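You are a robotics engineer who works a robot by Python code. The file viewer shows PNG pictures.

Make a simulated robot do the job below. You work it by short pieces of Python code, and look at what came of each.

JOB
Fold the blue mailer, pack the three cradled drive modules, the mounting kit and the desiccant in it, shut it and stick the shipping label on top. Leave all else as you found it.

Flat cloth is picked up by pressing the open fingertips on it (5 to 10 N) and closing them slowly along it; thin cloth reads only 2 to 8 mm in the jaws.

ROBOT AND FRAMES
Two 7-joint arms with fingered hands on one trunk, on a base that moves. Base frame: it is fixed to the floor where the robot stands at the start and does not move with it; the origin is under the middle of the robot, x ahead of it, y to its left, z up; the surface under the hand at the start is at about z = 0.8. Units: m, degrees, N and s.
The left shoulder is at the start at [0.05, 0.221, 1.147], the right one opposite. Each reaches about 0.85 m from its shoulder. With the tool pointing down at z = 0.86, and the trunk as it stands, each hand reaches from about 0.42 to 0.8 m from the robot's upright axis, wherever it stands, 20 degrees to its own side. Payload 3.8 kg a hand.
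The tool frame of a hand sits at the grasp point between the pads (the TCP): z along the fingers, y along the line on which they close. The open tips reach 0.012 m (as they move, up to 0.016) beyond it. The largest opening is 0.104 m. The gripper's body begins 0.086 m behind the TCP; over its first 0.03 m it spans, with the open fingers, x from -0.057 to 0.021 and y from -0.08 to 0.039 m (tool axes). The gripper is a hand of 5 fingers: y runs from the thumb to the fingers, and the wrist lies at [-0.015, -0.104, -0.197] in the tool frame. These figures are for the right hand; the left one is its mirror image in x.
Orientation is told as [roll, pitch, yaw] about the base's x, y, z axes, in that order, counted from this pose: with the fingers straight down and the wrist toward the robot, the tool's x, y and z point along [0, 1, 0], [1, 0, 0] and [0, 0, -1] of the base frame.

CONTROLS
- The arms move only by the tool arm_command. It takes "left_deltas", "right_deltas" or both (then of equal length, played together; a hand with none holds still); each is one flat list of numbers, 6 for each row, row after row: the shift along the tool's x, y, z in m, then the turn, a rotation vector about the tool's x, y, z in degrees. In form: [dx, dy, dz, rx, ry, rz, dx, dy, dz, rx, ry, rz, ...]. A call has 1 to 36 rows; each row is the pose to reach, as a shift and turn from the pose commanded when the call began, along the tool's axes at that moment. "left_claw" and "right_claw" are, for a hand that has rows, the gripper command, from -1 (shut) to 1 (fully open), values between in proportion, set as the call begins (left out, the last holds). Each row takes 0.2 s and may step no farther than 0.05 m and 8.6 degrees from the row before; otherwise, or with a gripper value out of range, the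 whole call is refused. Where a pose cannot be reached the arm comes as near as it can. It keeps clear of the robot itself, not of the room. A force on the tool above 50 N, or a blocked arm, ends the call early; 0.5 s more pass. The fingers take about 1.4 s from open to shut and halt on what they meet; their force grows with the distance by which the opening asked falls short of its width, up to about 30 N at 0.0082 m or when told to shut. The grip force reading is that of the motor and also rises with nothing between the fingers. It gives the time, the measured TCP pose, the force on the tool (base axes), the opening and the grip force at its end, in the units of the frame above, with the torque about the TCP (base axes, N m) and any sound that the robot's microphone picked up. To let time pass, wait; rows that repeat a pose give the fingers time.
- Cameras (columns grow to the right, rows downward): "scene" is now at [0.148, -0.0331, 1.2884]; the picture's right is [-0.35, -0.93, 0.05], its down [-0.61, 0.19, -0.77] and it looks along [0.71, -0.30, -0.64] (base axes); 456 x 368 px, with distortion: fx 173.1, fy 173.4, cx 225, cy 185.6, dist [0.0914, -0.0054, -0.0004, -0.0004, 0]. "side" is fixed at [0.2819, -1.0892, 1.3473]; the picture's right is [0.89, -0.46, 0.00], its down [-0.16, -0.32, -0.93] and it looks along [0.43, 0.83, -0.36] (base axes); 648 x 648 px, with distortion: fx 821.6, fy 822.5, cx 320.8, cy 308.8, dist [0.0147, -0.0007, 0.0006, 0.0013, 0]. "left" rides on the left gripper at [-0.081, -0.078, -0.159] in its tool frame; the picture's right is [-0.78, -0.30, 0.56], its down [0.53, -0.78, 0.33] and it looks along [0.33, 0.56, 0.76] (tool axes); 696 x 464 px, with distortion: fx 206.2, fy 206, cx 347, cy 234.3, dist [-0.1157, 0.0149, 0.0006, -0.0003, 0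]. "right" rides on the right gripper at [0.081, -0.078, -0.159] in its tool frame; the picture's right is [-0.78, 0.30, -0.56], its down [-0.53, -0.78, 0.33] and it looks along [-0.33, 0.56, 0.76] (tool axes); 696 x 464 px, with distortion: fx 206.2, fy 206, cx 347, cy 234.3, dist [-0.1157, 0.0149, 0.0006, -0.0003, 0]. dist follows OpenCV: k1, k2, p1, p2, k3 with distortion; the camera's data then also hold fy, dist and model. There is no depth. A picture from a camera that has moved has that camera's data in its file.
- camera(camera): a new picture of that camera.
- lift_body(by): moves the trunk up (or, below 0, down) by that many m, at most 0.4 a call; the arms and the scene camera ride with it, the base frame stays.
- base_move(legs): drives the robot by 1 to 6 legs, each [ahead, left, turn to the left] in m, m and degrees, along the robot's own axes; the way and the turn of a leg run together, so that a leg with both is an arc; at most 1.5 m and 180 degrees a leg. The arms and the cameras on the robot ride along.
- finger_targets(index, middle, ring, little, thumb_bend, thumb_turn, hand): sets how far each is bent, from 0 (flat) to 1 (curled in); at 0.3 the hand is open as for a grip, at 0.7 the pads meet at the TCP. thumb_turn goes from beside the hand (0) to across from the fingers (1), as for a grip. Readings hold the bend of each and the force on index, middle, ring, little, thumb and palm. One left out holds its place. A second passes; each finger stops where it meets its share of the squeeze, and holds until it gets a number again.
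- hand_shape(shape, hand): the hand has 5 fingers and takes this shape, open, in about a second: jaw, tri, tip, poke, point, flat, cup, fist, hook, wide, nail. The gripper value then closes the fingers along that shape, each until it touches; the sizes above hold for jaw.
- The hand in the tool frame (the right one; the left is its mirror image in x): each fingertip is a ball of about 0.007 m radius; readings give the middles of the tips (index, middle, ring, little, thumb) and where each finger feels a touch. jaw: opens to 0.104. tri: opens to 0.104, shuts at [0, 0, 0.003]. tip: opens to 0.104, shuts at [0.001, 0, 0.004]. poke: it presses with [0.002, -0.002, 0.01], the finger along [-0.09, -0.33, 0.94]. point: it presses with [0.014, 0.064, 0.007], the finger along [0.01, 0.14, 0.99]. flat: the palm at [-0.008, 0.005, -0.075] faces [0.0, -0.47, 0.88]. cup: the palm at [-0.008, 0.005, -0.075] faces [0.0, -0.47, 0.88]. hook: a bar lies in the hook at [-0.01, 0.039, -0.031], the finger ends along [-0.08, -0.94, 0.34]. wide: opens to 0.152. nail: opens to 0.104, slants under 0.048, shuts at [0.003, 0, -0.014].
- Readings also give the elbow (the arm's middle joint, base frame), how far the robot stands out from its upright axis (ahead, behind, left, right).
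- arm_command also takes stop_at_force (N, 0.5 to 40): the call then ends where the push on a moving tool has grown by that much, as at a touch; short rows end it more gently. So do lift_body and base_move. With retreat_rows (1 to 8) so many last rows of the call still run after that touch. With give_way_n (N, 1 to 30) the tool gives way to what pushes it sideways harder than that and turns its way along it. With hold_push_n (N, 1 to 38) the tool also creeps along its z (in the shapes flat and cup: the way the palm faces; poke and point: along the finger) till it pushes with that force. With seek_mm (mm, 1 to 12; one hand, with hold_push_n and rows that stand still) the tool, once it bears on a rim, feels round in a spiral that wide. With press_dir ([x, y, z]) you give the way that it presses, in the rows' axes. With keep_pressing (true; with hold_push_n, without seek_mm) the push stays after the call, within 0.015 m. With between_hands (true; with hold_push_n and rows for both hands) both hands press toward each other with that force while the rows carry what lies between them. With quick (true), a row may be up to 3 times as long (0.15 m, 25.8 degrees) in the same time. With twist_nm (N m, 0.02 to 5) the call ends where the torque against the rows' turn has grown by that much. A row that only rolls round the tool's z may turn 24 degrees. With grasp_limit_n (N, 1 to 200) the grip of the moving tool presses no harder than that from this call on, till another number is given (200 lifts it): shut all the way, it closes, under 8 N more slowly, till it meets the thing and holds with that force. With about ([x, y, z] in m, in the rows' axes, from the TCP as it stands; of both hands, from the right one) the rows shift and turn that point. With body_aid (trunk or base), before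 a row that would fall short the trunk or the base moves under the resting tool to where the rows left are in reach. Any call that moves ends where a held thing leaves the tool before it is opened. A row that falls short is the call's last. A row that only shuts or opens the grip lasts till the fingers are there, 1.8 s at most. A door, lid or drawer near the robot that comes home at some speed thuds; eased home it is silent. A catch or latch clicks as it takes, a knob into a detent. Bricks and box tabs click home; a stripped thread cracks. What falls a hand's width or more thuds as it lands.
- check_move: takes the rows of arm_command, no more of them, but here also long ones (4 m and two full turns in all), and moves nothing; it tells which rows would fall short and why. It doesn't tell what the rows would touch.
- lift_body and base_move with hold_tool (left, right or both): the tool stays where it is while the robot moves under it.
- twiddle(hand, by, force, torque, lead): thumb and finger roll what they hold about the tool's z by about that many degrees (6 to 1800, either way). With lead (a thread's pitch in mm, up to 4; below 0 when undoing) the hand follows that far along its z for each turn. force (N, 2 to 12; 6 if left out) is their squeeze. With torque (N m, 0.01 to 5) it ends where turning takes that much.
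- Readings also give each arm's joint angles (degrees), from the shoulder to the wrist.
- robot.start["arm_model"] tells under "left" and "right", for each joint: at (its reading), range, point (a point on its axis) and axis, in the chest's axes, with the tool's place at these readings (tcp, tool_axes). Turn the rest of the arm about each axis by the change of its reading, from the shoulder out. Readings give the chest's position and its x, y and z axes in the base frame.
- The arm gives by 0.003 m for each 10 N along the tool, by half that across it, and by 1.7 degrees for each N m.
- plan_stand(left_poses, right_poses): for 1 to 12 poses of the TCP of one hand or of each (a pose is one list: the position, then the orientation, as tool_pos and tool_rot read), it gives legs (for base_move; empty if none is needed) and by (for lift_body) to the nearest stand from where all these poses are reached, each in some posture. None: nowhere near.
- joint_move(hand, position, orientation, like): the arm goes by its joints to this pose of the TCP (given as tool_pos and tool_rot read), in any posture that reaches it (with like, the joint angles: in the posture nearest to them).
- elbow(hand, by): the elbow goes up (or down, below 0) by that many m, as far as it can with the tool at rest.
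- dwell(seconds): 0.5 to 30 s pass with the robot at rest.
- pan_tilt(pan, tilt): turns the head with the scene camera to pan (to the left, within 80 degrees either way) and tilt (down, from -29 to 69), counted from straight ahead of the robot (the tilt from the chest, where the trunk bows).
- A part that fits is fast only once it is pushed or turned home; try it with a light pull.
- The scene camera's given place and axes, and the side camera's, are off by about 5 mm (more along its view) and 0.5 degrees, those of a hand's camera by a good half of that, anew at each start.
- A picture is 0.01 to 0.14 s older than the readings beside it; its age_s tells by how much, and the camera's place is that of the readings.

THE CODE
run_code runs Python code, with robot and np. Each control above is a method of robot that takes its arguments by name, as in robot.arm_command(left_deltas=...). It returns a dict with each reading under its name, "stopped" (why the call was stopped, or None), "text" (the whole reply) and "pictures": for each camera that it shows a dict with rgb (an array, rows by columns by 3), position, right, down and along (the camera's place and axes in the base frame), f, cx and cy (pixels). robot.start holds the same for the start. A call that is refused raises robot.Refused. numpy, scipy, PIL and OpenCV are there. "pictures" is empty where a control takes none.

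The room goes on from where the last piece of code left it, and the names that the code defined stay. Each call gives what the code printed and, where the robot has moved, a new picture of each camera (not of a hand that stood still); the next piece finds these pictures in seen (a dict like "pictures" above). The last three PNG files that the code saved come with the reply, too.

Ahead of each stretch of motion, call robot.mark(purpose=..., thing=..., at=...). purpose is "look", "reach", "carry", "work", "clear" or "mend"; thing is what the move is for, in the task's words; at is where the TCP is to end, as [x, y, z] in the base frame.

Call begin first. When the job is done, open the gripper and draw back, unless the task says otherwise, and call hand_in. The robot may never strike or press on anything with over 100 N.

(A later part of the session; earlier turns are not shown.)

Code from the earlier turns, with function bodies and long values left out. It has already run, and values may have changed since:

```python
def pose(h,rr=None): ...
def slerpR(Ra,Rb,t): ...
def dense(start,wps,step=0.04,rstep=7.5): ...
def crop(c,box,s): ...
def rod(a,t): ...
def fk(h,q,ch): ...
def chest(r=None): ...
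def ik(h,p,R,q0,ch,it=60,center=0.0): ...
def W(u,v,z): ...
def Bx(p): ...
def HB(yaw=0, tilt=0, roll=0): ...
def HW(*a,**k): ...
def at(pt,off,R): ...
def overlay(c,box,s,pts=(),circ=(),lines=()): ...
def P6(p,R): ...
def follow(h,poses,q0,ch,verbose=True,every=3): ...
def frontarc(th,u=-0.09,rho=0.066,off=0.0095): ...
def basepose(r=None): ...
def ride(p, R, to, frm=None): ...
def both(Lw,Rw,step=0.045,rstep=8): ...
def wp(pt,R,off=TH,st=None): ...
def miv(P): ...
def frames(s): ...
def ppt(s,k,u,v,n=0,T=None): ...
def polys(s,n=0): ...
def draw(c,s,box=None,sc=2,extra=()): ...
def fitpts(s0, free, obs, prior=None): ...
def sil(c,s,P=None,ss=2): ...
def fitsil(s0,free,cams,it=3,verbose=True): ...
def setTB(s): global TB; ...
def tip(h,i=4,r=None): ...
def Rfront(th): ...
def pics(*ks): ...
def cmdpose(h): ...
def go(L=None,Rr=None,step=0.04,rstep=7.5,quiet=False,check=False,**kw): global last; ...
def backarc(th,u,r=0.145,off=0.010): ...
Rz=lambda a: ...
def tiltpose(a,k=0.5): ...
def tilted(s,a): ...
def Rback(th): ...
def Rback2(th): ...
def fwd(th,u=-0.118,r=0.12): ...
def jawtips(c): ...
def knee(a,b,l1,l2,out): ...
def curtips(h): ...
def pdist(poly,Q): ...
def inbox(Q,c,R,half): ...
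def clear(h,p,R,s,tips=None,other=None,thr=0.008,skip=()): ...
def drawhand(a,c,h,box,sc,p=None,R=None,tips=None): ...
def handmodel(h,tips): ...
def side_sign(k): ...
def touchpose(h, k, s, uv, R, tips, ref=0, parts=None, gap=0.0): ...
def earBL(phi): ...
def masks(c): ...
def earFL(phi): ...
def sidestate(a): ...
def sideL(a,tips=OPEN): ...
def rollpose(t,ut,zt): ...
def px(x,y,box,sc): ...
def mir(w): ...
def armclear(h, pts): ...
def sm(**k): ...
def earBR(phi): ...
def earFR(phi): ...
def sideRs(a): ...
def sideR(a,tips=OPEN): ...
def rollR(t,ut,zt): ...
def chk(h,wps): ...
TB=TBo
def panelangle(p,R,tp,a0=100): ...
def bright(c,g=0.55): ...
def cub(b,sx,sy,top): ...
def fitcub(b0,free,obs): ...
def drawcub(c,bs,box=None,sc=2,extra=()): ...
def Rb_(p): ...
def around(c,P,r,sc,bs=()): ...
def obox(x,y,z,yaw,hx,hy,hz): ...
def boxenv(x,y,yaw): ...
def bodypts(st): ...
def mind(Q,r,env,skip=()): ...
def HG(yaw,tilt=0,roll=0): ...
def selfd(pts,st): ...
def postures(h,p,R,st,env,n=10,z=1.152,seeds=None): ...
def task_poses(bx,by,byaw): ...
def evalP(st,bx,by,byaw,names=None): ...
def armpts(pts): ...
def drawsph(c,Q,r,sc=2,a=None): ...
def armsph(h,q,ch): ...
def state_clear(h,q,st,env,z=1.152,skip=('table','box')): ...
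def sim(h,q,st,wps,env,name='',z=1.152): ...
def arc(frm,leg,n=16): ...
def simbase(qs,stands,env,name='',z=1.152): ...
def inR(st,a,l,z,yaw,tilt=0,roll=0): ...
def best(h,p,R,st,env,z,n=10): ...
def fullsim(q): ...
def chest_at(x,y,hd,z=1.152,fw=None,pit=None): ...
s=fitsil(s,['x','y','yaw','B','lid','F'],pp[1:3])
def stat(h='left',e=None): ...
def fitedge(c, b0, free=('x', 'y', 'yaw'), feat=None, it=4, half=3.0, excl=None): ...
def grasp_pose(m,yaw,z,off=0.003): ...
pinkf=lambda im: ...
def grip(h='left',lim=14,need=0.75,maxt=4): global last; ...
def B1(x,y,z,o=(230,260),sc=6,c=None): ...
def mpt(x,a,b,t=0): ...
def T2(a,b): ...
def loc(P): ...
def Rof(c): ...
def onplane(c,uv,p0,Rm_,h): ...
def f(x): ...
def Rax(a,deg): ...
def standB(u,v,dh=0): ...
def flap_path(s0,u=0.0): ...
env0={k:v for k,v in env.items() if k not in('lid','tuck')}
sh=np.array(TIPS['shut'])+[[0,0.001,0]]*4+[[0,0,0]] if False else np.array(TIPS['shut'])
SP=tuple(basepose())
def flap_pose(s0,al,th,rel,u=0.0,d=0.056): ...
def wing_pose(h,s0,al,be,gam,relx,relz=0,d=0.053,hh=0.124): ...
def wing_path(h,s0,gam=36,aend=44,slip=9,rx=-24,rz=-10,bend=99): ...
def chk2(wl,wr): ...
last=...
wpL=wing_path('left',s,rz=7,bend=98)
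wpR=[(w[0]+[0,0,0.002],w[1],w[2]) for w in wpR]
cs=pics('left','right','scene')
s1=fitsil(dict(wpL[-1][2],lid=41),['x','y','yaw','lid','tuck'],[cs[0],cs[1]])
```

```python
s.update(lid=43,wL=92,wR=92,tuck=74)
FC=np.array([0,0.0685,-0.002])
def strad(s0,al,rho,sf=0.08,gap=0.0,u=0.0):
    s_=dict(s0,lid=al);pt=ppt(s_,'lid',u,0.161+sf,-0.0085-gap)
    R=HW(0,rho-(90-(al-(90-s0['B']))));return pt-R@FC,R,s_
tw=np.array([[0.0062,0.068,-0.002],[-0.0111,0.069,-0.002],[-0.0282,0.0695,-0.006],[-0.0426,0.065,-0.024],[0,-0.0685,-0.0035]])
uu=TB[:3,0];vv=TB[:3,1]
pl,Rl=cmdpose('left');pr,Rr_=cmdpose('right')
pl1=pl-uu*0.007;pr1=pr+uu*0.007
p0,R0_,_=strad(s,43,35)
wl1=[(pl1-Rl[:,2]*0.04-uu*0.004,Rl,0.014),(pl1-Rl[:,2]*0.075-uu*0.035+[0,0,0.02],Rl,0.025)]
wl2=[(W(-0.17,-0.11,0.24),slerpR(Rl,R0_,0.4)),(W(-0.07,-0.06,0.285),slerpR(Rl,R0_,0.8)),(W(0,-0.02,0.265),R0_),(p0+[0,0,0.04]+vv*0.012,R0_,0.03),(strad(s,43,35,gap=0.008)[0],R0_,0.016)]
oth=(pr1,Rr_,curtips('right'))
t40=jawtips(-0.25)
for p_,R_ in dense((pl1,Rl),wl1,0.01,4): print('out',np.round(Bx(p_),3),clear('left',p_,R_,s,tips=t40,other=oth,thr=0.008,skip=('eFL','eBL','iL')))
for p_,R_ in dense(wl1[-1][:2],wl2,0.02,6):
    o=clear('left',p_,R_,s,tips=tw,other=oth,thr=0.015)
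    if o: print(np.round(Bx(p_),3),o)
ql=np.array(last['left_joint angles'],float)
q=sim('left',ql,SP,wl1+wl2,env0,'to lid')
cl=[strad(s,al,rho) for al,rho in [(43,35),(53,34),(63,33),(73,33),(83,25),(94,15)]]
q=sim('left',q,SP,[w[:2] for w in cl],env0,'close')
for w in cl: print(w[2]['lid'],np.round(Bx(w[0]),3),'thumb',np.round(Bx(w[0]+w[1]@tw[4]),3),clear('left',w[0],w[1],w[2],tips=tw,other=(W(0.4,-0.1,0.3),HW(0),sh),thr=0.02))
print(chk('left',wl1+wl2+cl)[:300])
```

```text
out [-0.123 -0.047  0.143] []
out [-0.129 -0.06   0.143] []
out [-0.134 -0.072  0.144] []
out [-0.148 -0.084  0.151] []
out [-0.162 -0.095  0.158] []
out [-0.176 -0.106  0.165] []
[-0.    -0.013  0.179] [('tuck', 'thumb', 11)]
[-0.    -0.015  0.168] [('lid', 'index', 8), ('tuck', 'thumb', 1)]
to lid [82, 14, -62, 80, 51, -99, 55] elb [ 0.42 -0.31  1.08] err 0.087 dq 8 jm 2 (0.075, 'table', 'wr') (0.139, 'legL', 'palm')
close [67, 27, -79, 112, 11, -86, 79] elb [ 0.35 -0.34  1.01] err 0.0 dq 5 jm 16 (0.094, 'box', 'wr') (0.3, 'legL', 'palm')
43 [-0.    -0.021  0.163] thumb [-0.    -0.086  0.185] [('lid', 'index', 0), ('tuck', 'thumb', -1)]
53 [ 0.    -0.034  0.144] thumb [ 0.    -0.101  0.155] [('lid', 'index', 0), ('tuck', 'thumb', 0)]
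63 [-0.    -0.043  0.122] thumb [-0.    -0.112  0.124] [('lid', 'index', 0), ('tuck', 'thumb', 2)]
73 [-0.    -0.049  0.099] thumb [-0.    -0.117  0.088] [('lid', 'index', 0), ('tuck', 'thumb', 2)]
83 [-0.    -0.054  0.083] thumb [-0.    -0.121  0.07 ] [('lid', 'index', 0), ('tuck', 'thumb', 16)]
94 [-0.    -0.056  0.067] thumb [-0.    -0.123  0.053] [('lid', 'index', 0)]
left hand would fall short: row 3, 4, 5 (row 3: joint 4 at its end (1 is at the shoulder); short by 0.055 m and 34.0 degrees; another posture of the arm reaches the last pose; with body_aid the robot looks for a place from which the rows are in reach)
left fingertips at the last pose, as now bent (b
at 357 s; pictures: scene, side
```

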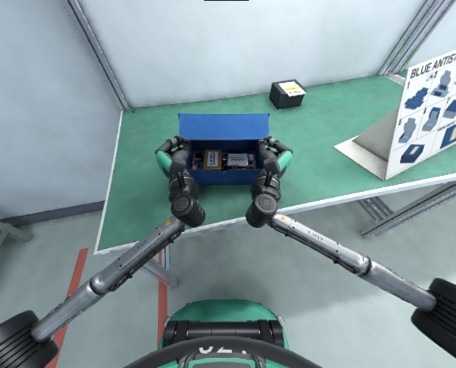

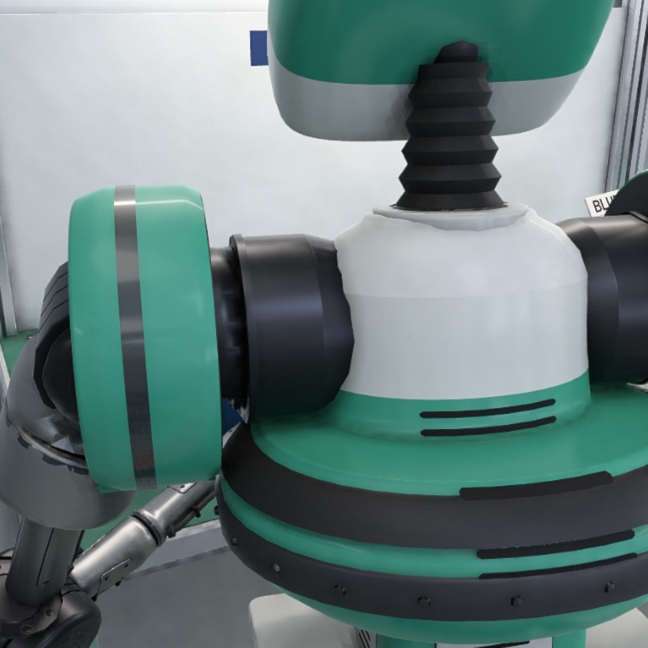

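```python
FC=np.array([0,0.078,-0.008])
tw=np.array([[0.0062,0.0775,-0.008],[-0.0111,0.0785,-0.008],[-0.0282,0.079,-0.012],[-0.0426,0.072,-0.029],[0,-0.078,-0.010]])
p0,R0_,_=strad(s,43,30,0.075)
wl1=[(pl1-Rl[:,2]*0.036-uu*0.003,Rl,0.012),(W(-0.19,-0.066,0.155),slerpR(Rl,R0_,0.05),0.025)]
wl2=[(W(-0.225,0.0,0.21),slerpR(Rl,R0_,0.25)),(W(-0.16,0.02,0.27),slerpR(Rl,R0_,0.6)),(W(-0.06,-0.005,0.27),slerpR(Rl,R0_,0.9)),(W(0,-0.025,0.235),R0_),(p0+[0,0,0.03]+vv*0.004,R0_,0.03),(strad(s,43,30,0.075,gap=0.006)[0],R0_,0.014)]
for p_,R_ in dense((pl1,Rl),wl1,0.01,4): print('out',np.round(Bx(p_),3),clear('left',p_,R_,s,tips=t40,other=oth,thr=0.01,skip=('eFL','eBL','iL')))
for i,(p_,R_) in enumerate(dense(wl1[-1][:2],wl2,0.02,6)):
    o=clear('left',p_,R_,s,tips=tw,other=oth,thr=0.015)
    if o: print(i,np.round(Bx(p_),3),o)
q=sim('left',ql,SP,wl1+wl2,env0,'to lid')
cl=[strad(s,al,rho,0.075) for al,rho in [(43,30),(53,28),(63,27),(73,27),(83,21),(94,12)]]
q=sim('left',q,SP,[w[:2] for w in cl],env0,'close')
for w in cl: print(w[2]['lid'],np.round(Bx(w[0]),3),'thumb',np.round(Bx(w[0]+w[1]@tw[4]),3),clear('left',w[0],w[1],w[2],tips=tw,other=(W(0.4,-0.1,0.3),HW(0),sh),thr=0.025))
print(chk('left',wl1+wl2+cl)[:300])
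def thumb_on_flap(w,ty,tz=0.003):
    Rp,tp=frames(dict(w[2],tuck=0))['tuck'];q=Rp.T@(w[0]+w[1]@np.array([0,ty,tz])-tp);a,b=q[1]-0.326,q[2];r=np.hypot(a,b)
    return round(np.degrees(np.arctan2(b,a)+np.arcsin(0.0087/r)),1),round(float(np.sqrt(r*r-0.0087**2)),4)
for ty in (-0.06,-0.05,-0.04,-0.03,-0.025,-0.02): print(ty,thumb_on_flap(cl[2],ty))
```

```text
out [-0.121 -0.043  0.142] []
out [-0.125 -0.052  0.143] []
out [-0.128 -0.06   0.143] []
out [-0.132 -0.069  0.144] []
out [-0.151 -0.068  0.147] []
out [-0.171 -0.067  0.151] []
out [-0.19  -0.066  0.155] []
24 [-0.    -0.023  0.179] [('lid', 'index', 14)]
25 [-0.    -0.022  0.166] [('lid', 'index', 6)]
to lid [86, 14, -66, 77, 60, -98, 55] elb [ 0.42 -0.31  1.1 ] err 0.0 dq 8 jm 9 (0.075, 'table', 'wr') (0.142, 'legL', 'palm')
close [72, 28, -83, 111, 18, -86, 82] elb [ 0.35 -0.33  1.03] err 0.0 dq 7 jm 17 (0.094, 'box', 'wr') (0.299, 'legL', 'thumb')
43 [-0.    -0.027  0.162] thumb [-0.    -0.096  0.2  ] [('lid', 'index', 0), ('tuck', 'thumb', 17)]
53 [-0.    -0.039  0.144] thumb [-0.    -0.113  0.171] [('lid', 'index', 0), ('tuck', 'thumb', 20)]
63 [-0.    -0.049  0.122] thumb [-0.    -0.126  0.137] [('lid', 'index', 0), ('tuck', 'thumb', 22)]
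73 [-0.    -0.054  0.097] thumb [-0.    -0.133  0.099] [('lid', 'index', 0), ('tuck', 'thumb', 22)]
83 [-0.    -0.058  0.08 ] thumb [-0.    -0.137  0.076] [('lid', 'index', 0)]
94 [-0.    -0.06   0.063] thumb [-0.    -0.139  0.056] [('lid', 'index', 0)]
every row is in reach
left fingertips at the last pose, as now bent (base frame): [[0.735, -0.201, 0.859], [0.72, -0.196, 0.857], [0.702, -0.198, 0.861], [0.686, -0.195, 0.873], [0.726, -0.213, 0.857]]
-0.06 (np.float64(73.5), 0.0693)
-0.05 (np.float64(80.2), 0.0618)
-0.04 (np.float64(88.5), 0.0551)
-0.03 (np.float64(98.5), 0.0496)
-0.025 (np.float64(104.2), 0.0474)
-0.02 (np.float64(110.3), 0.0456)
at 357 s; pictures: scene, side
```

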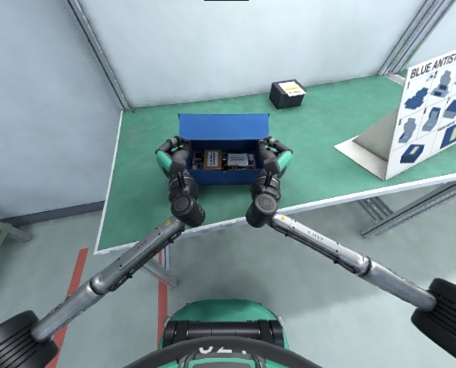

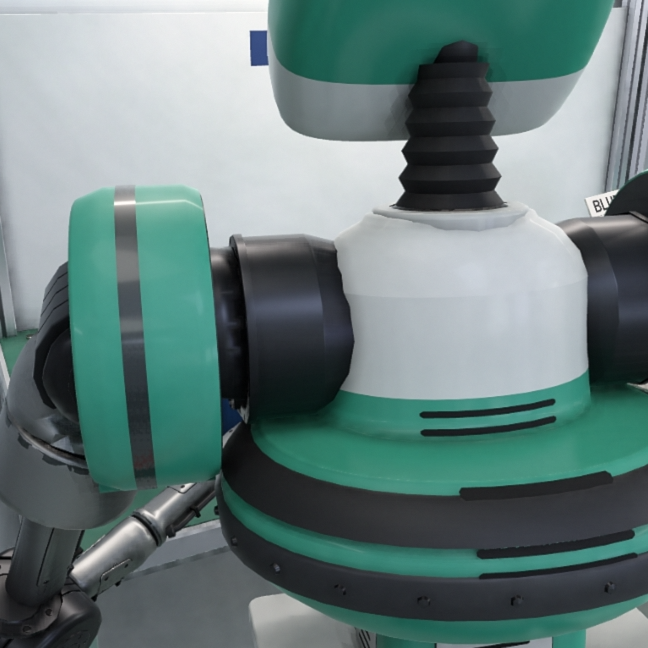

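```python
TY=0.0515
def strad2(s0,al,th,gap,d=0.055,u=0.008,TY=TY,fz=0.004,tz=0.003):
    # thumb on the flap's outside at d, fingers 'gap' above the lid
    s_=dict(s0,lid=al,tuck=th);pt=ppt(s_,'tuck',u,0.326+d,-0.0087)
    Rp,tp=frames(s_)['lid'];n=(Rp.T@(pt-tp))[2]
    rho=np.degrees(np.arcsin((n+0.0085+gap)/(2*TY)))+np.degrees(np.arctan2(fz-tz,2*TY))
    R=HW(0,rho-(90-(al-(90-s0['B']))));return pt-R@np.array([0,-TY,tz]),R,s_,rho
tw=np.array([[0.0062,TY,0.004],[-0.0111,TY,0.004],[-0.0282,TY+0.001,0],[-0.0426,TY,-0.016],[0,-TY,0.003]])
p0,R0_,_,_=strad2(s,43,63,0.008)
wl1=[(pl1-Rl[:,2]*0.036-uu*0.003,Rl,0.012),(W(-0.19,-0.066,0.155),slerpR(Rl,R0_,0.05),0.025)]
wl2=[(W(-0.215,0.0,0.21),slerpR(Rl,R0_,0.25)),(W(-0.155,0.01,0.265),slerpR(Rl,R0_,0.6)),(W(-0.06,-0.02,0.265),slerpR(Rl,R0_,0.9)),(p0+[0,0,0.055],R0_),(p0,R0_,0.018)]
for i,(p_,R_) in enumerate(dense(wl1[-1][:2],wl2,0.02,6)):
    o=clear('left',p_,R_,s,tips=tw,other=oth,thr=0.015)
    if o: print(i,np.round(Bx(p_),3),o)
cl=[strad2(s,*a) for a in [(43,74,0.006),(43,85,0.005),(43,96,0.004),(43,107,0.002),(43,107,-0.002),(53,107,-0.002),(63,107,-0.002),(72,107,-0.002)]]
q=sim('left',ql,SP,wl1+wl2,env0,'to lid');q=sim('left',q,SP,[w[:2] for w in cl],env0,'close')
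for w in cl: print(w[2]['lid'],w[2]['tuck'],round(w[3],1),np.round(Bx(w[0]),3),'thumb',np.round(Bx(w[0]+w[1]@tw[4]),3),'tip',np.round(Bx(ppt(w[2],'tuck',0,0.397)),4),clear('left',w[0],w[1],w[2],tips=tw,other=oth if w[2]['lid']<50 else (W(0.4,-0.1,0.3),HW(0),sh),thr=0.015))
print(chk('left',wl1+wl2+cl)[:100])
```

```text
25 [ 0.008 -0.019  0.194] [('lid', 'index', 8), ('tuck', 'thumb', 10)]
to lid [88, 14, -66, 82, 55, -98, 58] elb [ 0.42 -0.31  1.11] err 0.0 dq 8 jm 9 (0.075, 'table', 'wr') (0.142, 'legL', 'palm')
close [75, 25, -80, 107, 19, -85, 79] elb [ 0.36 -0.32  1.04] err 0.0 dq 5 jm 18 (0.114, 'box', 'wr') (0.327, 'legL', 'thumb')
43 74 39.7 [ 0.008 -0.017  0.186] thumb [ 0.008 -0.068  0.193] tip [-0.     -0.0798  0.1788] [('lid', 'middle', 6), ('tuck', 'thumb', -1)]
43 85 41.5 [ 0.008 -0.014  0.177] thumb [ 0.008 -0.065  0.183] tip [-0.     -0.0733  0.1668] [('lid', 'middle', 5), ('tuck', 'thumb', -1)]
43 96 42.0 [ 0.008 -0.008  0.169] thumb [ 0.008 -0.06   0.174] tip [-0.     -0.0647  0.1563] [('lid', 'index', 4), ('tuck', 'thumb', -1)]
43 107 40.1 [ 0.008 -0.001  0.159] thumb [ 0.008 -0.052  0.166] tip [-0.     -0.0542  0.1477] [('lid', 'middle', 2), ('tuck', 'thumb', -1)]
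43 107 37.3 [ 0.008 -0.002  0.157] thumb [ 0.008 -0.052  0.166] tip [-0.     -0.0542  0.1477] [('lid', 'index', -2), ('tuck', 'thumb', -1)]
53 107 37.3 [ 0.008 -0.014  0.14 ] thumb [ 0.008 -0.065  0.14 ] tip [-0.     -0.064   0.1217] [('lid', 'middle', -2), ('tuck', 'thumb', -1)]
63 107 37.3 [ 0.008 -0.023  0.121] thumb [ 0.008 -0.074  0.112] tip [-0.     -0.0692  0.0944] [('lid', 'index', -2), ('tuck', 'thumb', -1)]
72 107 37.3 [ 0.008 -0.028  0.103] thumb [ 0.008 -0.077  0.086] tip [-0.     -0.0698  0.0694] [('F', 'thumb', 2), ('lid', 'index', -2), ('tuck', 'thumb', -1)]
every row is in reach
left fingertips at the last pose, as now bent (base frame): [[0.751, -0.172, 0
at 357 s; pictures: scene, side
```

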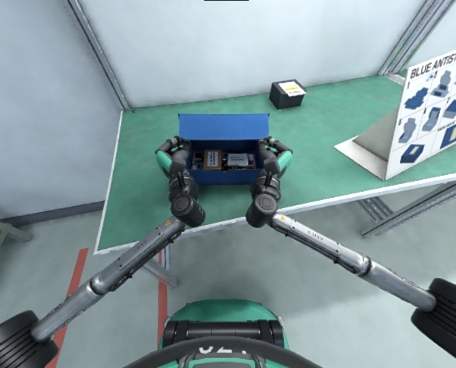

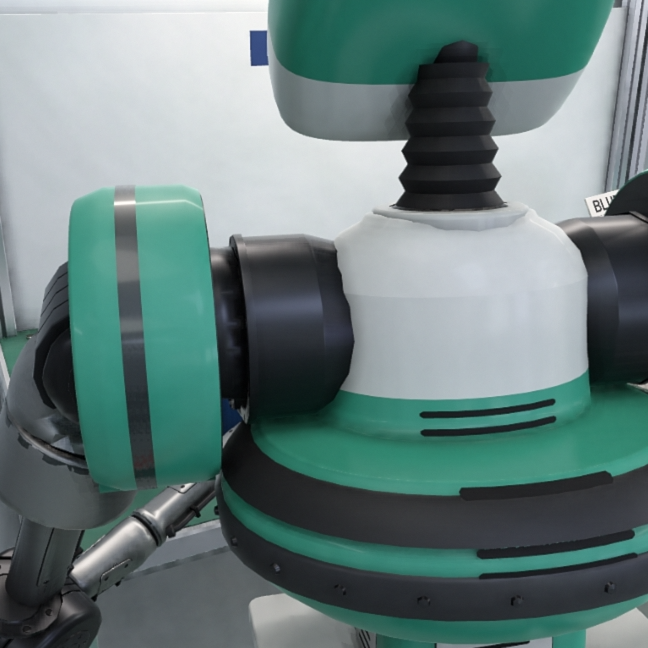

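```python
robot.mark(purpose="clear",thing="left wing of the mailer's lid",at=[float(v) for v in wl1[-1][0]])
go(L=[(pl1,Rl)],Rr=[(pr1,Rr_)],step=0.0036)
go(L=[(pl1,Rl)]*4+wl1,left_claw=-0.5)
c1=pics('left','right','scene')
crop(bright(c1[0],0.5),(300,150,696,464),2.6).save('/tmp/a.png')
print(last['right_contact_force'],last['right_finger forces'],last['right_touch'])
```

```text
t 357.8 stopped: None  []
  left [0.6212, -0.149, 0.942] [-87.4, 0.0, 146.6] F [-2.7, -1.3, 4.3] open 0.0001 ff [7.0, 6.5, 4.7, 0.0, 16.7, 0.0] q [17.3, 24.9, -44.4, 118.1, -57.9, -72.1, 161.6]
  right [0.8477, -0.2094, 0.9433] [87.6, 0.2, 3.4] F [3.0, -0.8, 0.6] open 0.0001 ff [13.3, 3.8, 0.0, 0.0, 13.9, 0.1] q [26.4, 32.7, -53.6, 118.3, -51.5, -78.7, 167.8]
t 360.4 stopped: None  []
  left [0.5397, -0.1621, 0.9532] [-83.4, -2.1, 143.3] F [0.3, 0.2, 0.1] open 0.0383 ff [0.0, 0.0, 0.1, 0.0, 0.0, 0.1] q [5.4, 41.4, -32.3, 132.2, -47.3, -66.8, 159.3]
[2.6, 0.2, 1.9] [11.1, 4.0, 0.0, 0.1, 12.9, 0.1] [[0.0075, 0.001, 0.006], [-0.0113, 0.0009, 0.0053], None, None, [-0.0009, -0.0038, 0.001]]
at 360 s; pictures: scene, right, left, side, a.png
```

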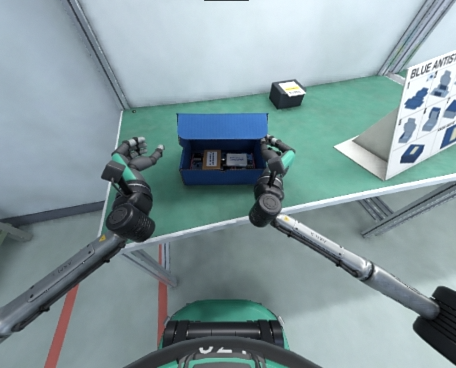

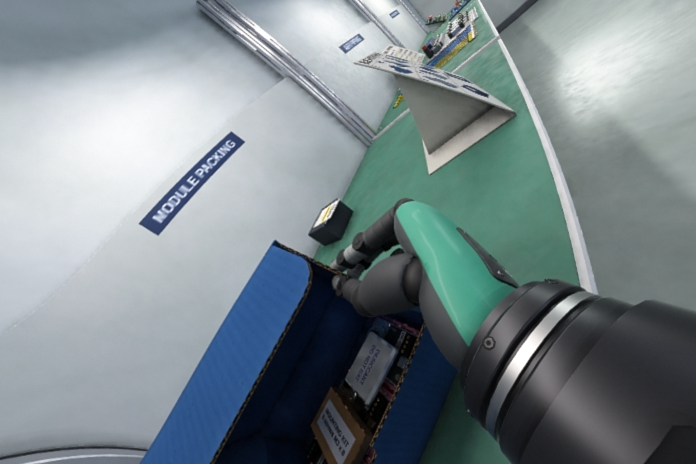

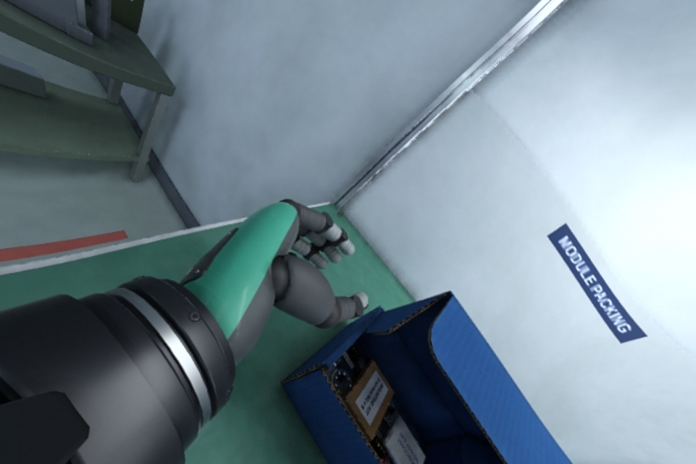

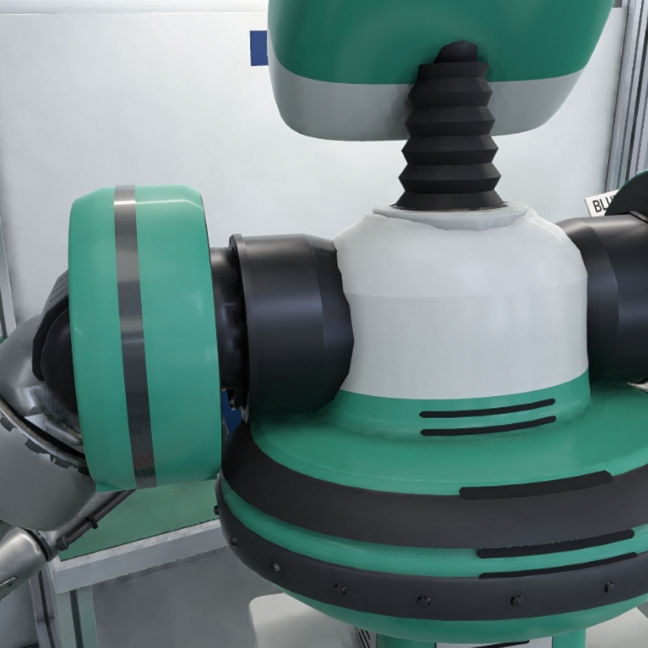

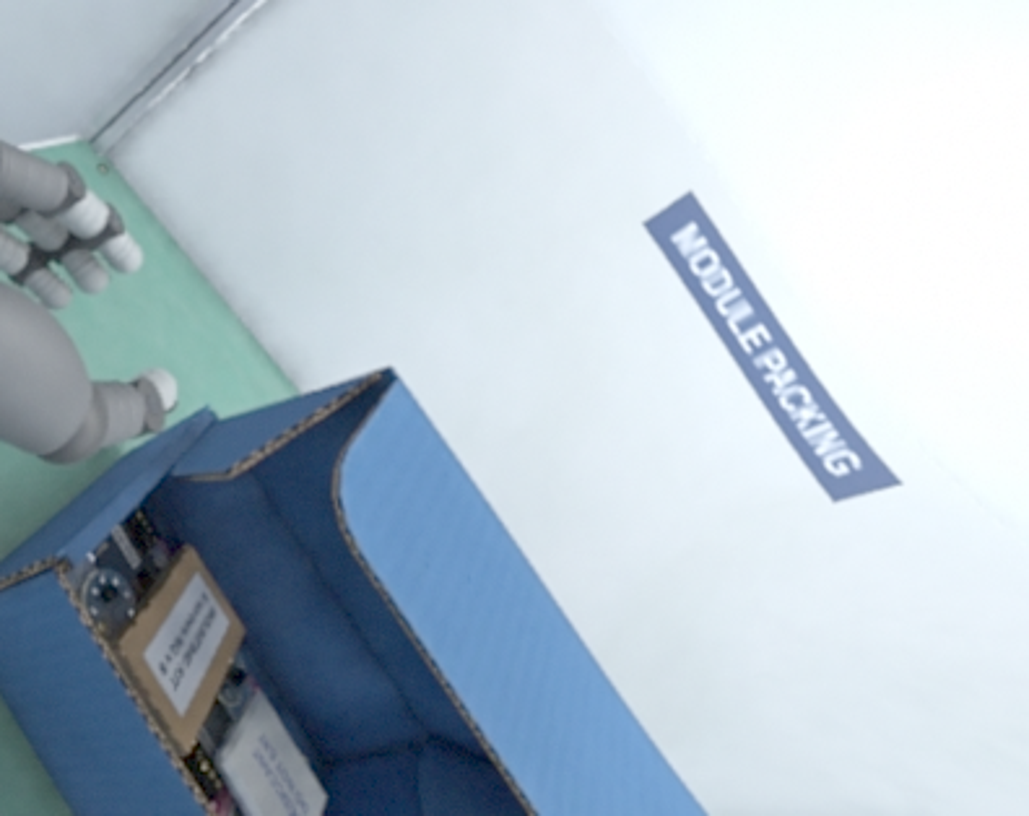

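```python
robot.mark(purpose="reach",thing="lid and tuck flap of the mailer",at=[float(v) for v in p0])
go(L=wl2[:-1],step=0.04,rstep=8,left_claw=0.16);stat('left',env0);print(last['left_fingertips'])
cs=pics('left','right','scene')
s1=fitsil(s,['x','y','yaw','lid','tuck'],[cs[0],cs[1],c1[0]])
s2=fitsil(s,['x','y','yaw','lid','tuck'],[cs[0],c1[0]])
draw(bright(cs[0]),s2,(200,130,560,440),3).save('/tmp/a.png')
draw(bright(c1[0]),s2,(260,250,600,464),3).save('/tmp/b.png')
draw(bright(cs[1]),s2,(130,200,470,464),3).save('/tmp/c.png')
```

```text
t 364.1 stopped: None  []
  left [0.7459, -0.1663, 1.051] [0.3, 13.8, 75.2] F [0.1, 0.2, -0.1] open 0.0889 ff [0.1, 0.0, 0.1, 0.0, 0.0, 0.1] q [91.6, 10.9, -59.2, 77.9, 54.8, -105.1, 54.6]
  elbow [0.4351, -0.3109, 1.1281] arm 0.236 box elb hand 0.383 card cam chest z 1.1503
[[-0.0059, 0.0502, 0.0039], [0.0104, 0.0511, 0.0032], [0.0269, 0.0515, 0.001], [0.0427, 0.0507, -0.016], [-0.0004, -0.0515, 0.0032]]
{'x': 0.7386, 'y': -0.1417, 'yaw': -14.2, 'lid': 42.2, 'tuck': 65.4} 6.23
{'x': 0.7386, 'y': -0.1432, 'yaw': -14.4, 'lid': 42.2, 'tuck': 69.5} 5.34
at 364 s; pictures: scene, left, side, a.png, b.png, c.png
```

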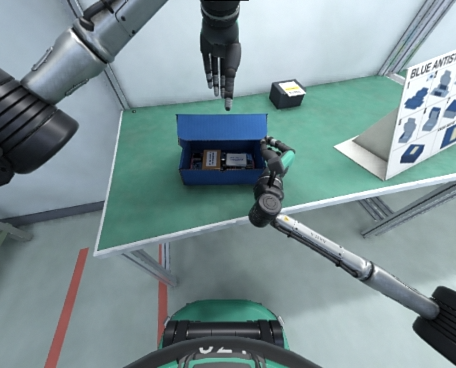

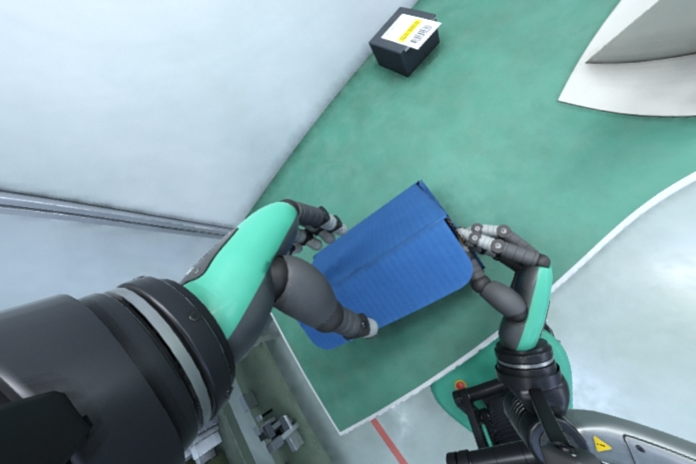

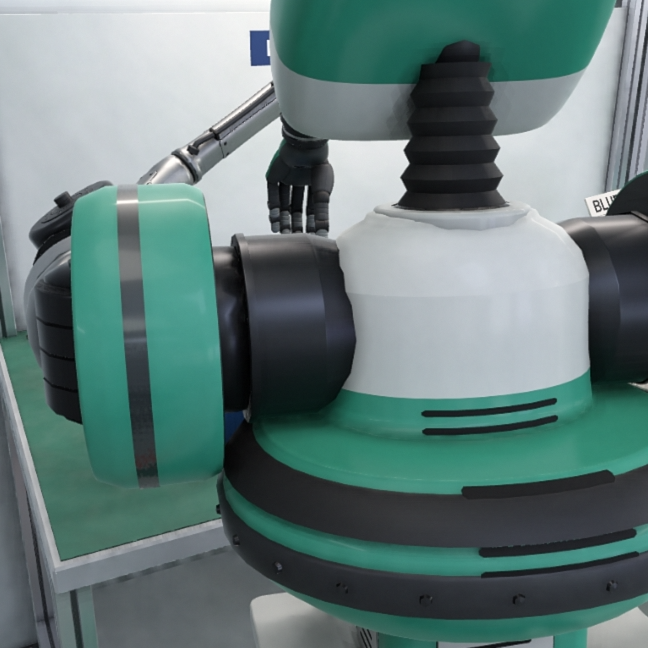

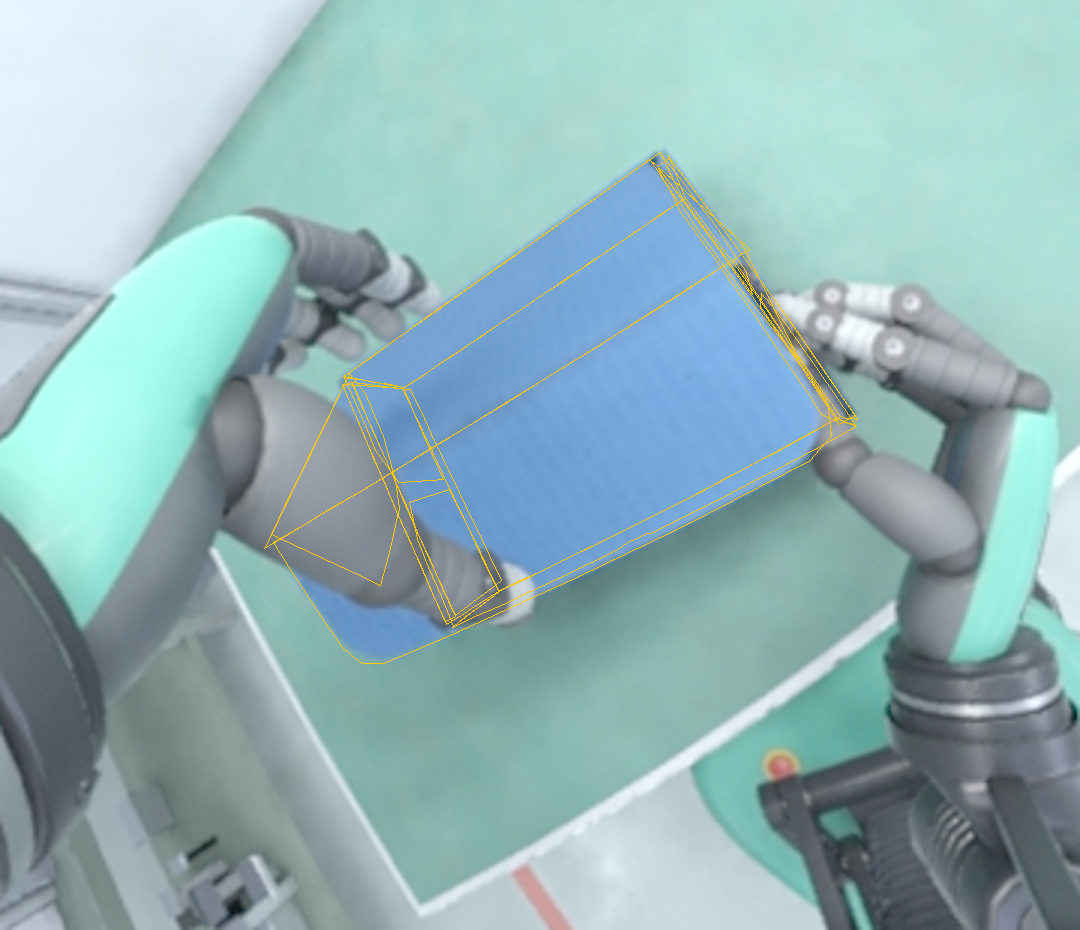

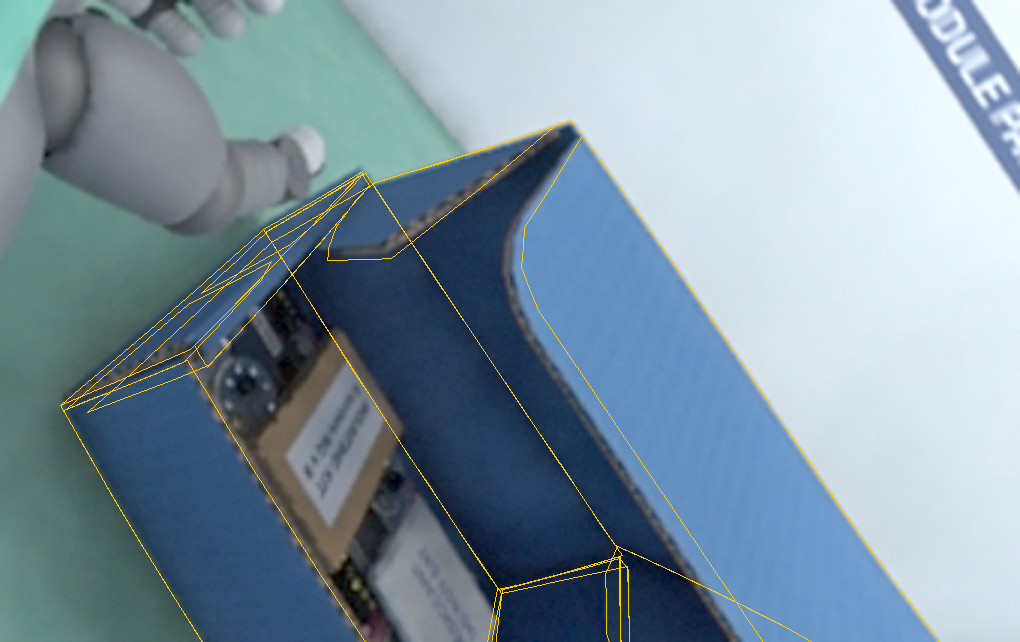

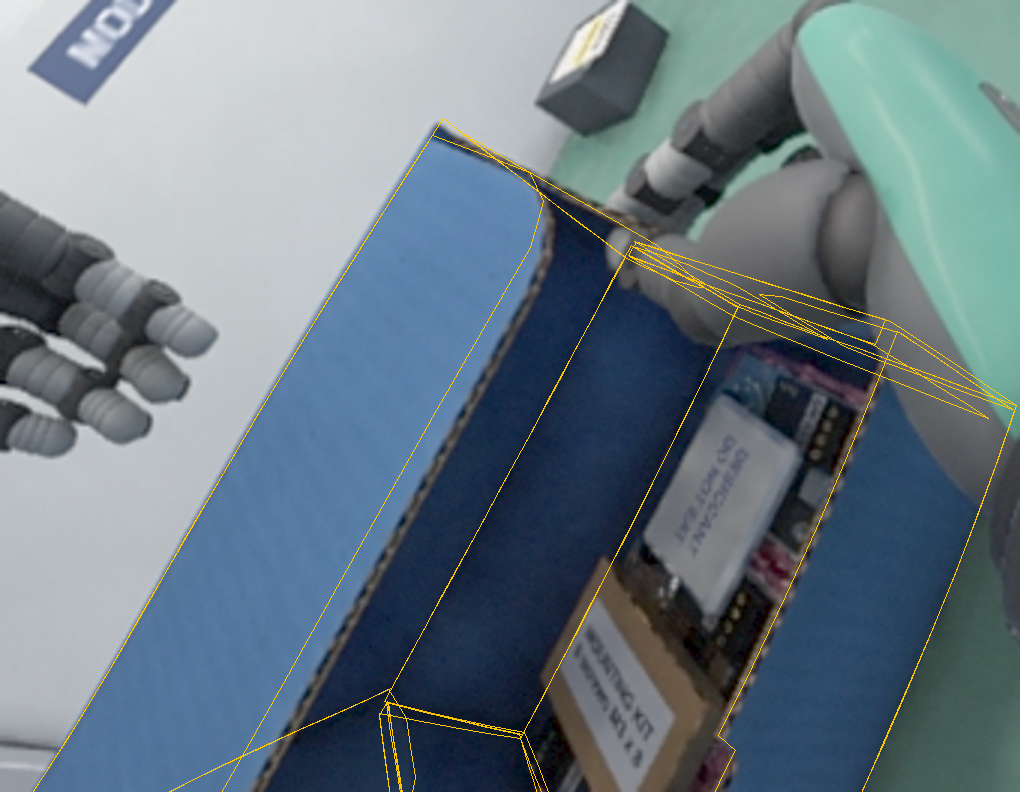

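```python
s.update(x=0.7388,y=-0.1438,yaw=-14.4,lid=42.3,tuck=74);setTB(s);uu=TB[:3,0];vv=TB[:3,1]
D=0.053;UU=0.014
a0=42.3
cl=[strad2(s,*a,d=D,u=UU) for a in [(a0,64,0.008),(a0,74,0.006),(a0,85,0.005),(a0,96,0.004),(a0,106,0.002),(a0+1,107,-0.002)]]
robot.mark(purpose="work",thing="tuck flap of the mailer",at=[float(v) for v in cl[-1][0]])
go(L=[(cl[0][0]+[0,0,0.02],cl[0][1],0.02)]+[(w[0],w[1],0.007) for w in cl])
p,R=pose('left');print(np.round(Bx(p),4),last['left_touch'],last['left_fingertips'],last['right_contact_force'])
cs=pics('left','right','scene')
s2=fitsil(cl[-1][2],['x','y','yaw','lid','tuck'],[cs[0],cs[1]])
draw(bright(cs[0]),s2,(200,130,560,440),3).save('/tmp/a.png')
draw(bright(cs[1]),s2,(130,200,470,464),3).save('/tmp/c.png')
```

```text
t 367.4 stopped: None  []
  left [0.7516, -0.1489, 0.9587] [-0.4, 14.4, 75.2] F [1.1, -0.8, 5.7] open 0.0892 ff [1.5, 1.3, 0.0, 0.0, 3.0, 0.0] q [85.5, 12.8, -66.1, 76.3, 53.2, -94.1, 55.4]
[ 0.0137 -0.0018  0.1587] [[-0.0066, 0.0496, 0.0086], [0.01, 0.0476, 0.0073], None, None, [0.0002, -0.0476, 0.0052]] [[-0.0057, 0.0521, 0.0043], [0.0107, 0.0512, 0.0046], [0.0269, 0.0515, 0.001], [0.0427, 0.0507, -0.016], [-0.0004, -0.0531, 0.0028]] [0.8, 0.5, 0.4]
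{'x': 0.7369, 'y': -0.1423, 'yaw': -14.4, 'lid': 41.8, 'tuck': 102.5} 7.8
at 368 s; pictures: scene, left, side, a.png, c.png
```

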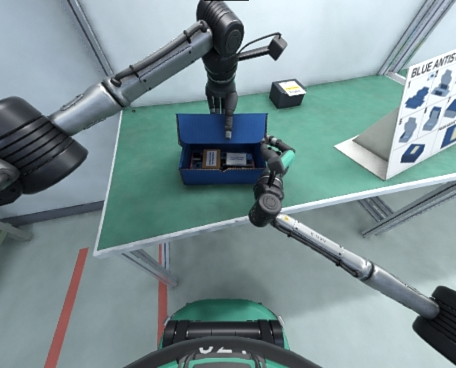

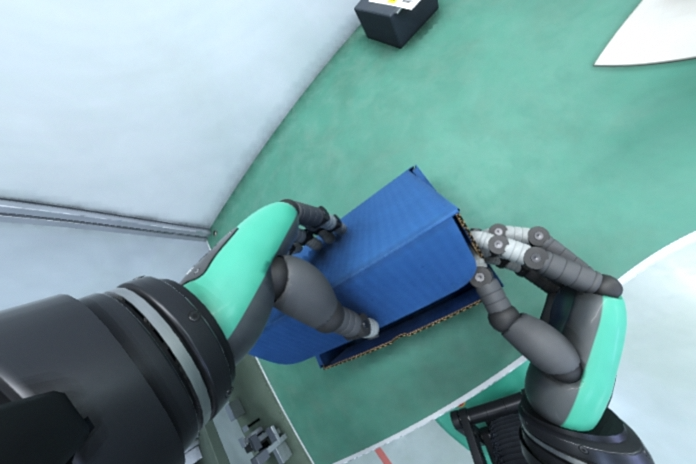

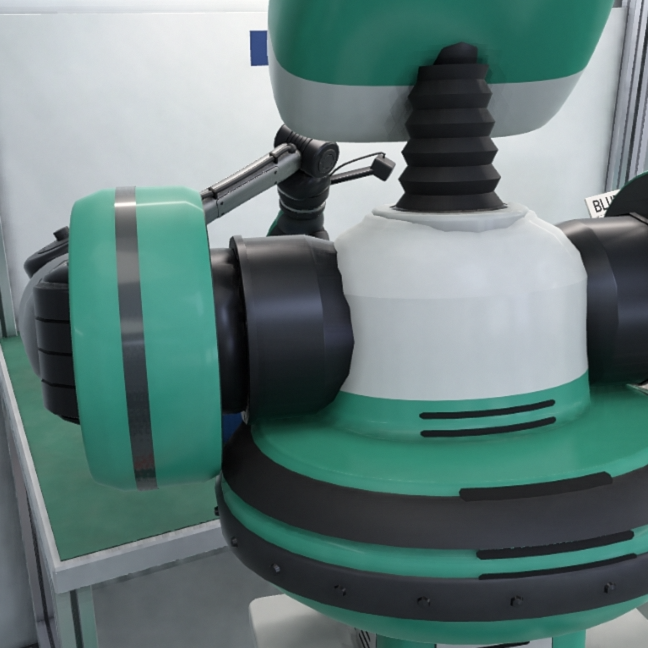

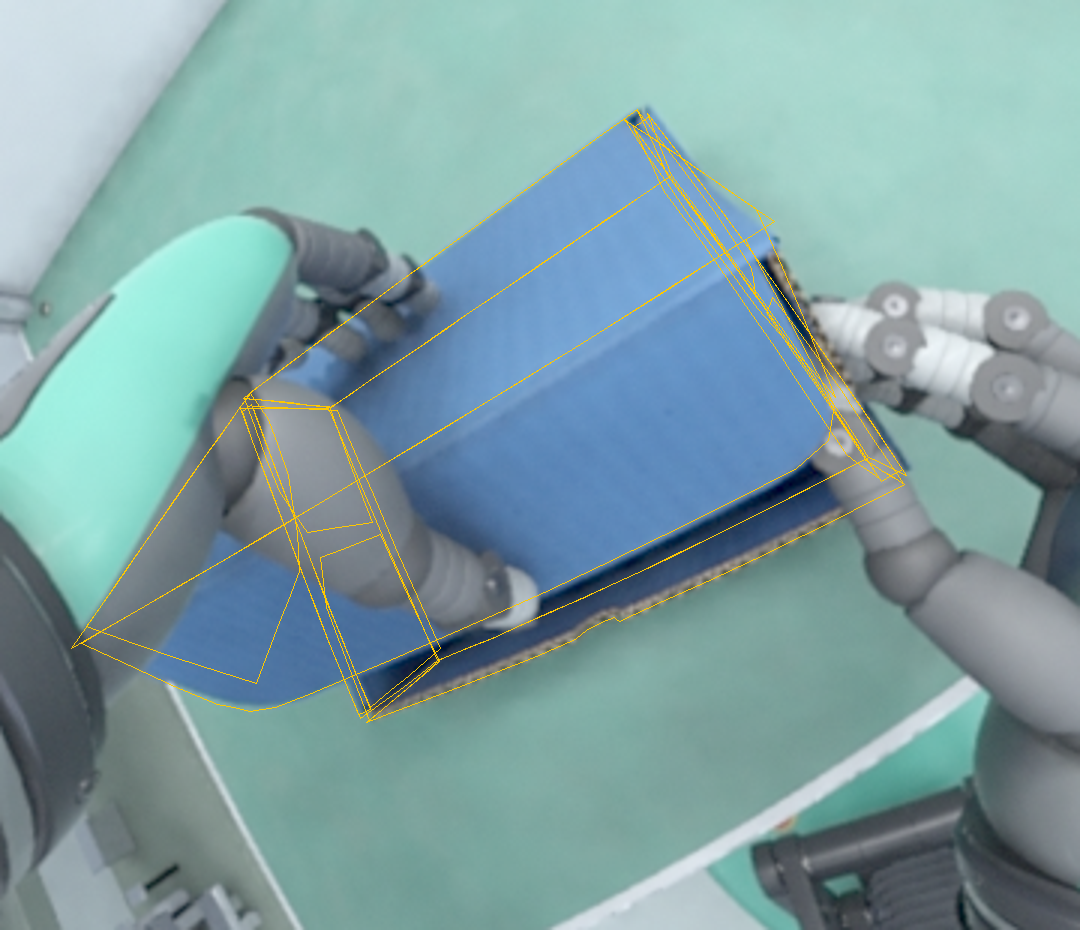

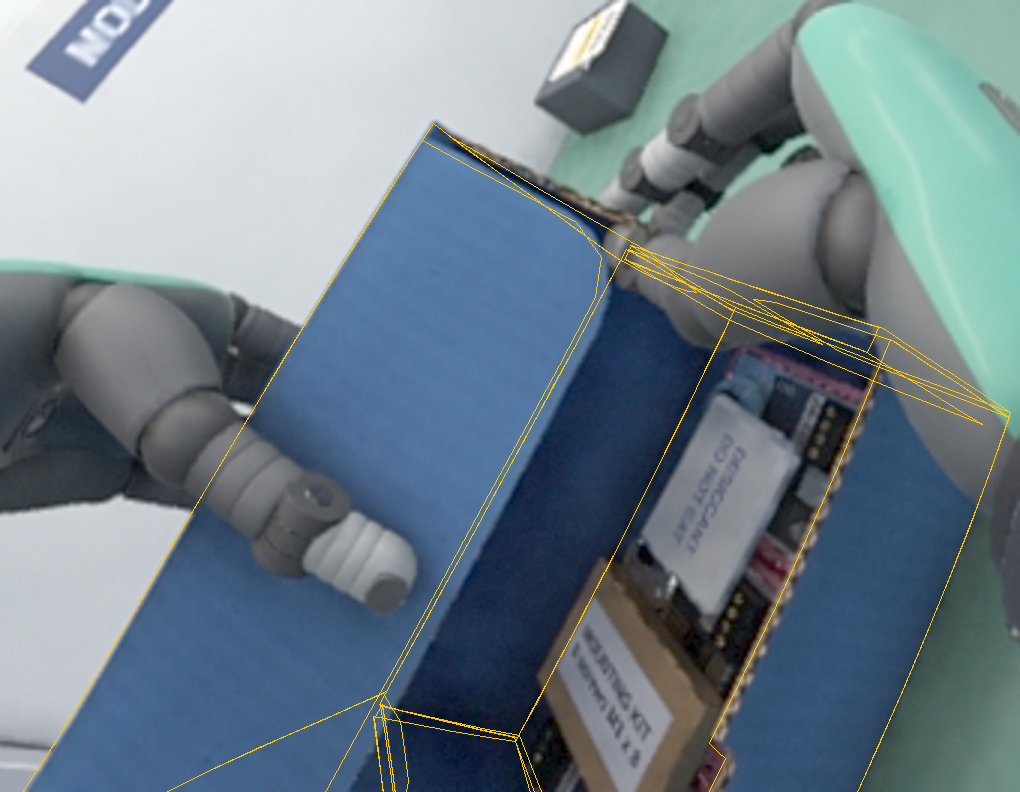

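```python
s.update(x=0.7378,y=-0.143,lid=42.3,tuck=105,wR=88);setTB(s);uu=TB[:3,0];vv=TB[:3,1]
print(last['right_touch'],last['right_finger forces'])
pr,Rr_=cmdpose('right');print(np.round(Bx(pr),4))
print('now',clear('right',pr,Rr_,s,thr=0.012,skip=('eFR','eBR','iR')))
t2=jawtips(-0.62)
Rp_=HG(95,25)
wr1=[(pr+uu*0.002-[0,0,0.005],Rr_),(pr+uu*0.004-[0,0,0.007]-Rr_[:,2]*0.015,Rr_,0.008),(pr+uu*0.012-[0,0,0.007]-Rr_[:,2]*0.034,Rr_,0.011),(W(0.19,-0.075,0.145),slerpR(Rr_,Rp_,0.05),0.025)]
wr2=[(W(0.26,-0.06,0.18),slerpR(Rr_,Rp_,0.4)),(W(0.30,-0.09,0.20),Rp_)]
for p_,R_ in dense((pr,Rr_),wr1,0.01,4): print('out',np.round(Bx(p_),3),clear('right',p_,R_,s,tips=t2,thr=0.008,skip=('eFR','eBR','iR')))
qr=np.array(last['right_joint angles'],float);q=sim('right',qr,SP,wr1+wr2,env0,'R out');print(chk('right',wr1+wr2)[:200])
```

```text
[[0.0083, 0.0002, 0.0055], [-0.0104, 0.0003, 0.0043], None, None, [-0.001, -0.0041, 0.0012]] [9.4, 4.6, 0.0, 0.1, 13.5, 0.0]
[ 0.1232 -0.0364  0.1404]
now [('sR', 'little', 10), ('pR', 'little', 10), ('wR', 'thumb', -4), ('tuck', 'thumb', 3)]
out [ 0.125 -0.036  0.135] [('wR', 'thumb', 3), ('tuck', 'thumb', 6)]
out [ 0.129 -0.044  0.135] [('wR', 'thumb', 0)]
out [ 0.132 -0.051  0.134] [('wR', 'thumb', 1)]
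out [ 0.137 -0.057  0.134] [('wR', 'thumb', 4)]
out [ 0.141 -0.063  0.135] []
out [ 0.146 -0.069  0.135] []
out [ 0.168 -0.072  0.14 ] []
out [ 0.19  -0.075  0.145] []
R out [14, 123, -23, 129, -21, -6, 132] elb [ 1.06 -0.77  1.3 ] err 0.0 dq 6 jm 3 (0.074, 'table', 'wr') (0.136, 'card', 'little')
every row is in reach
right fingertips at the last pose, as now bent (base frame): [[0.999, -0.299, 1.0], [1.015, -0.297, 1.0], [1.031, -0.304, 1.002], [1.048, -0.304, 1.014], [1.005, -0.31, 0.996]]
at 368 s; pictures: scene, side
```

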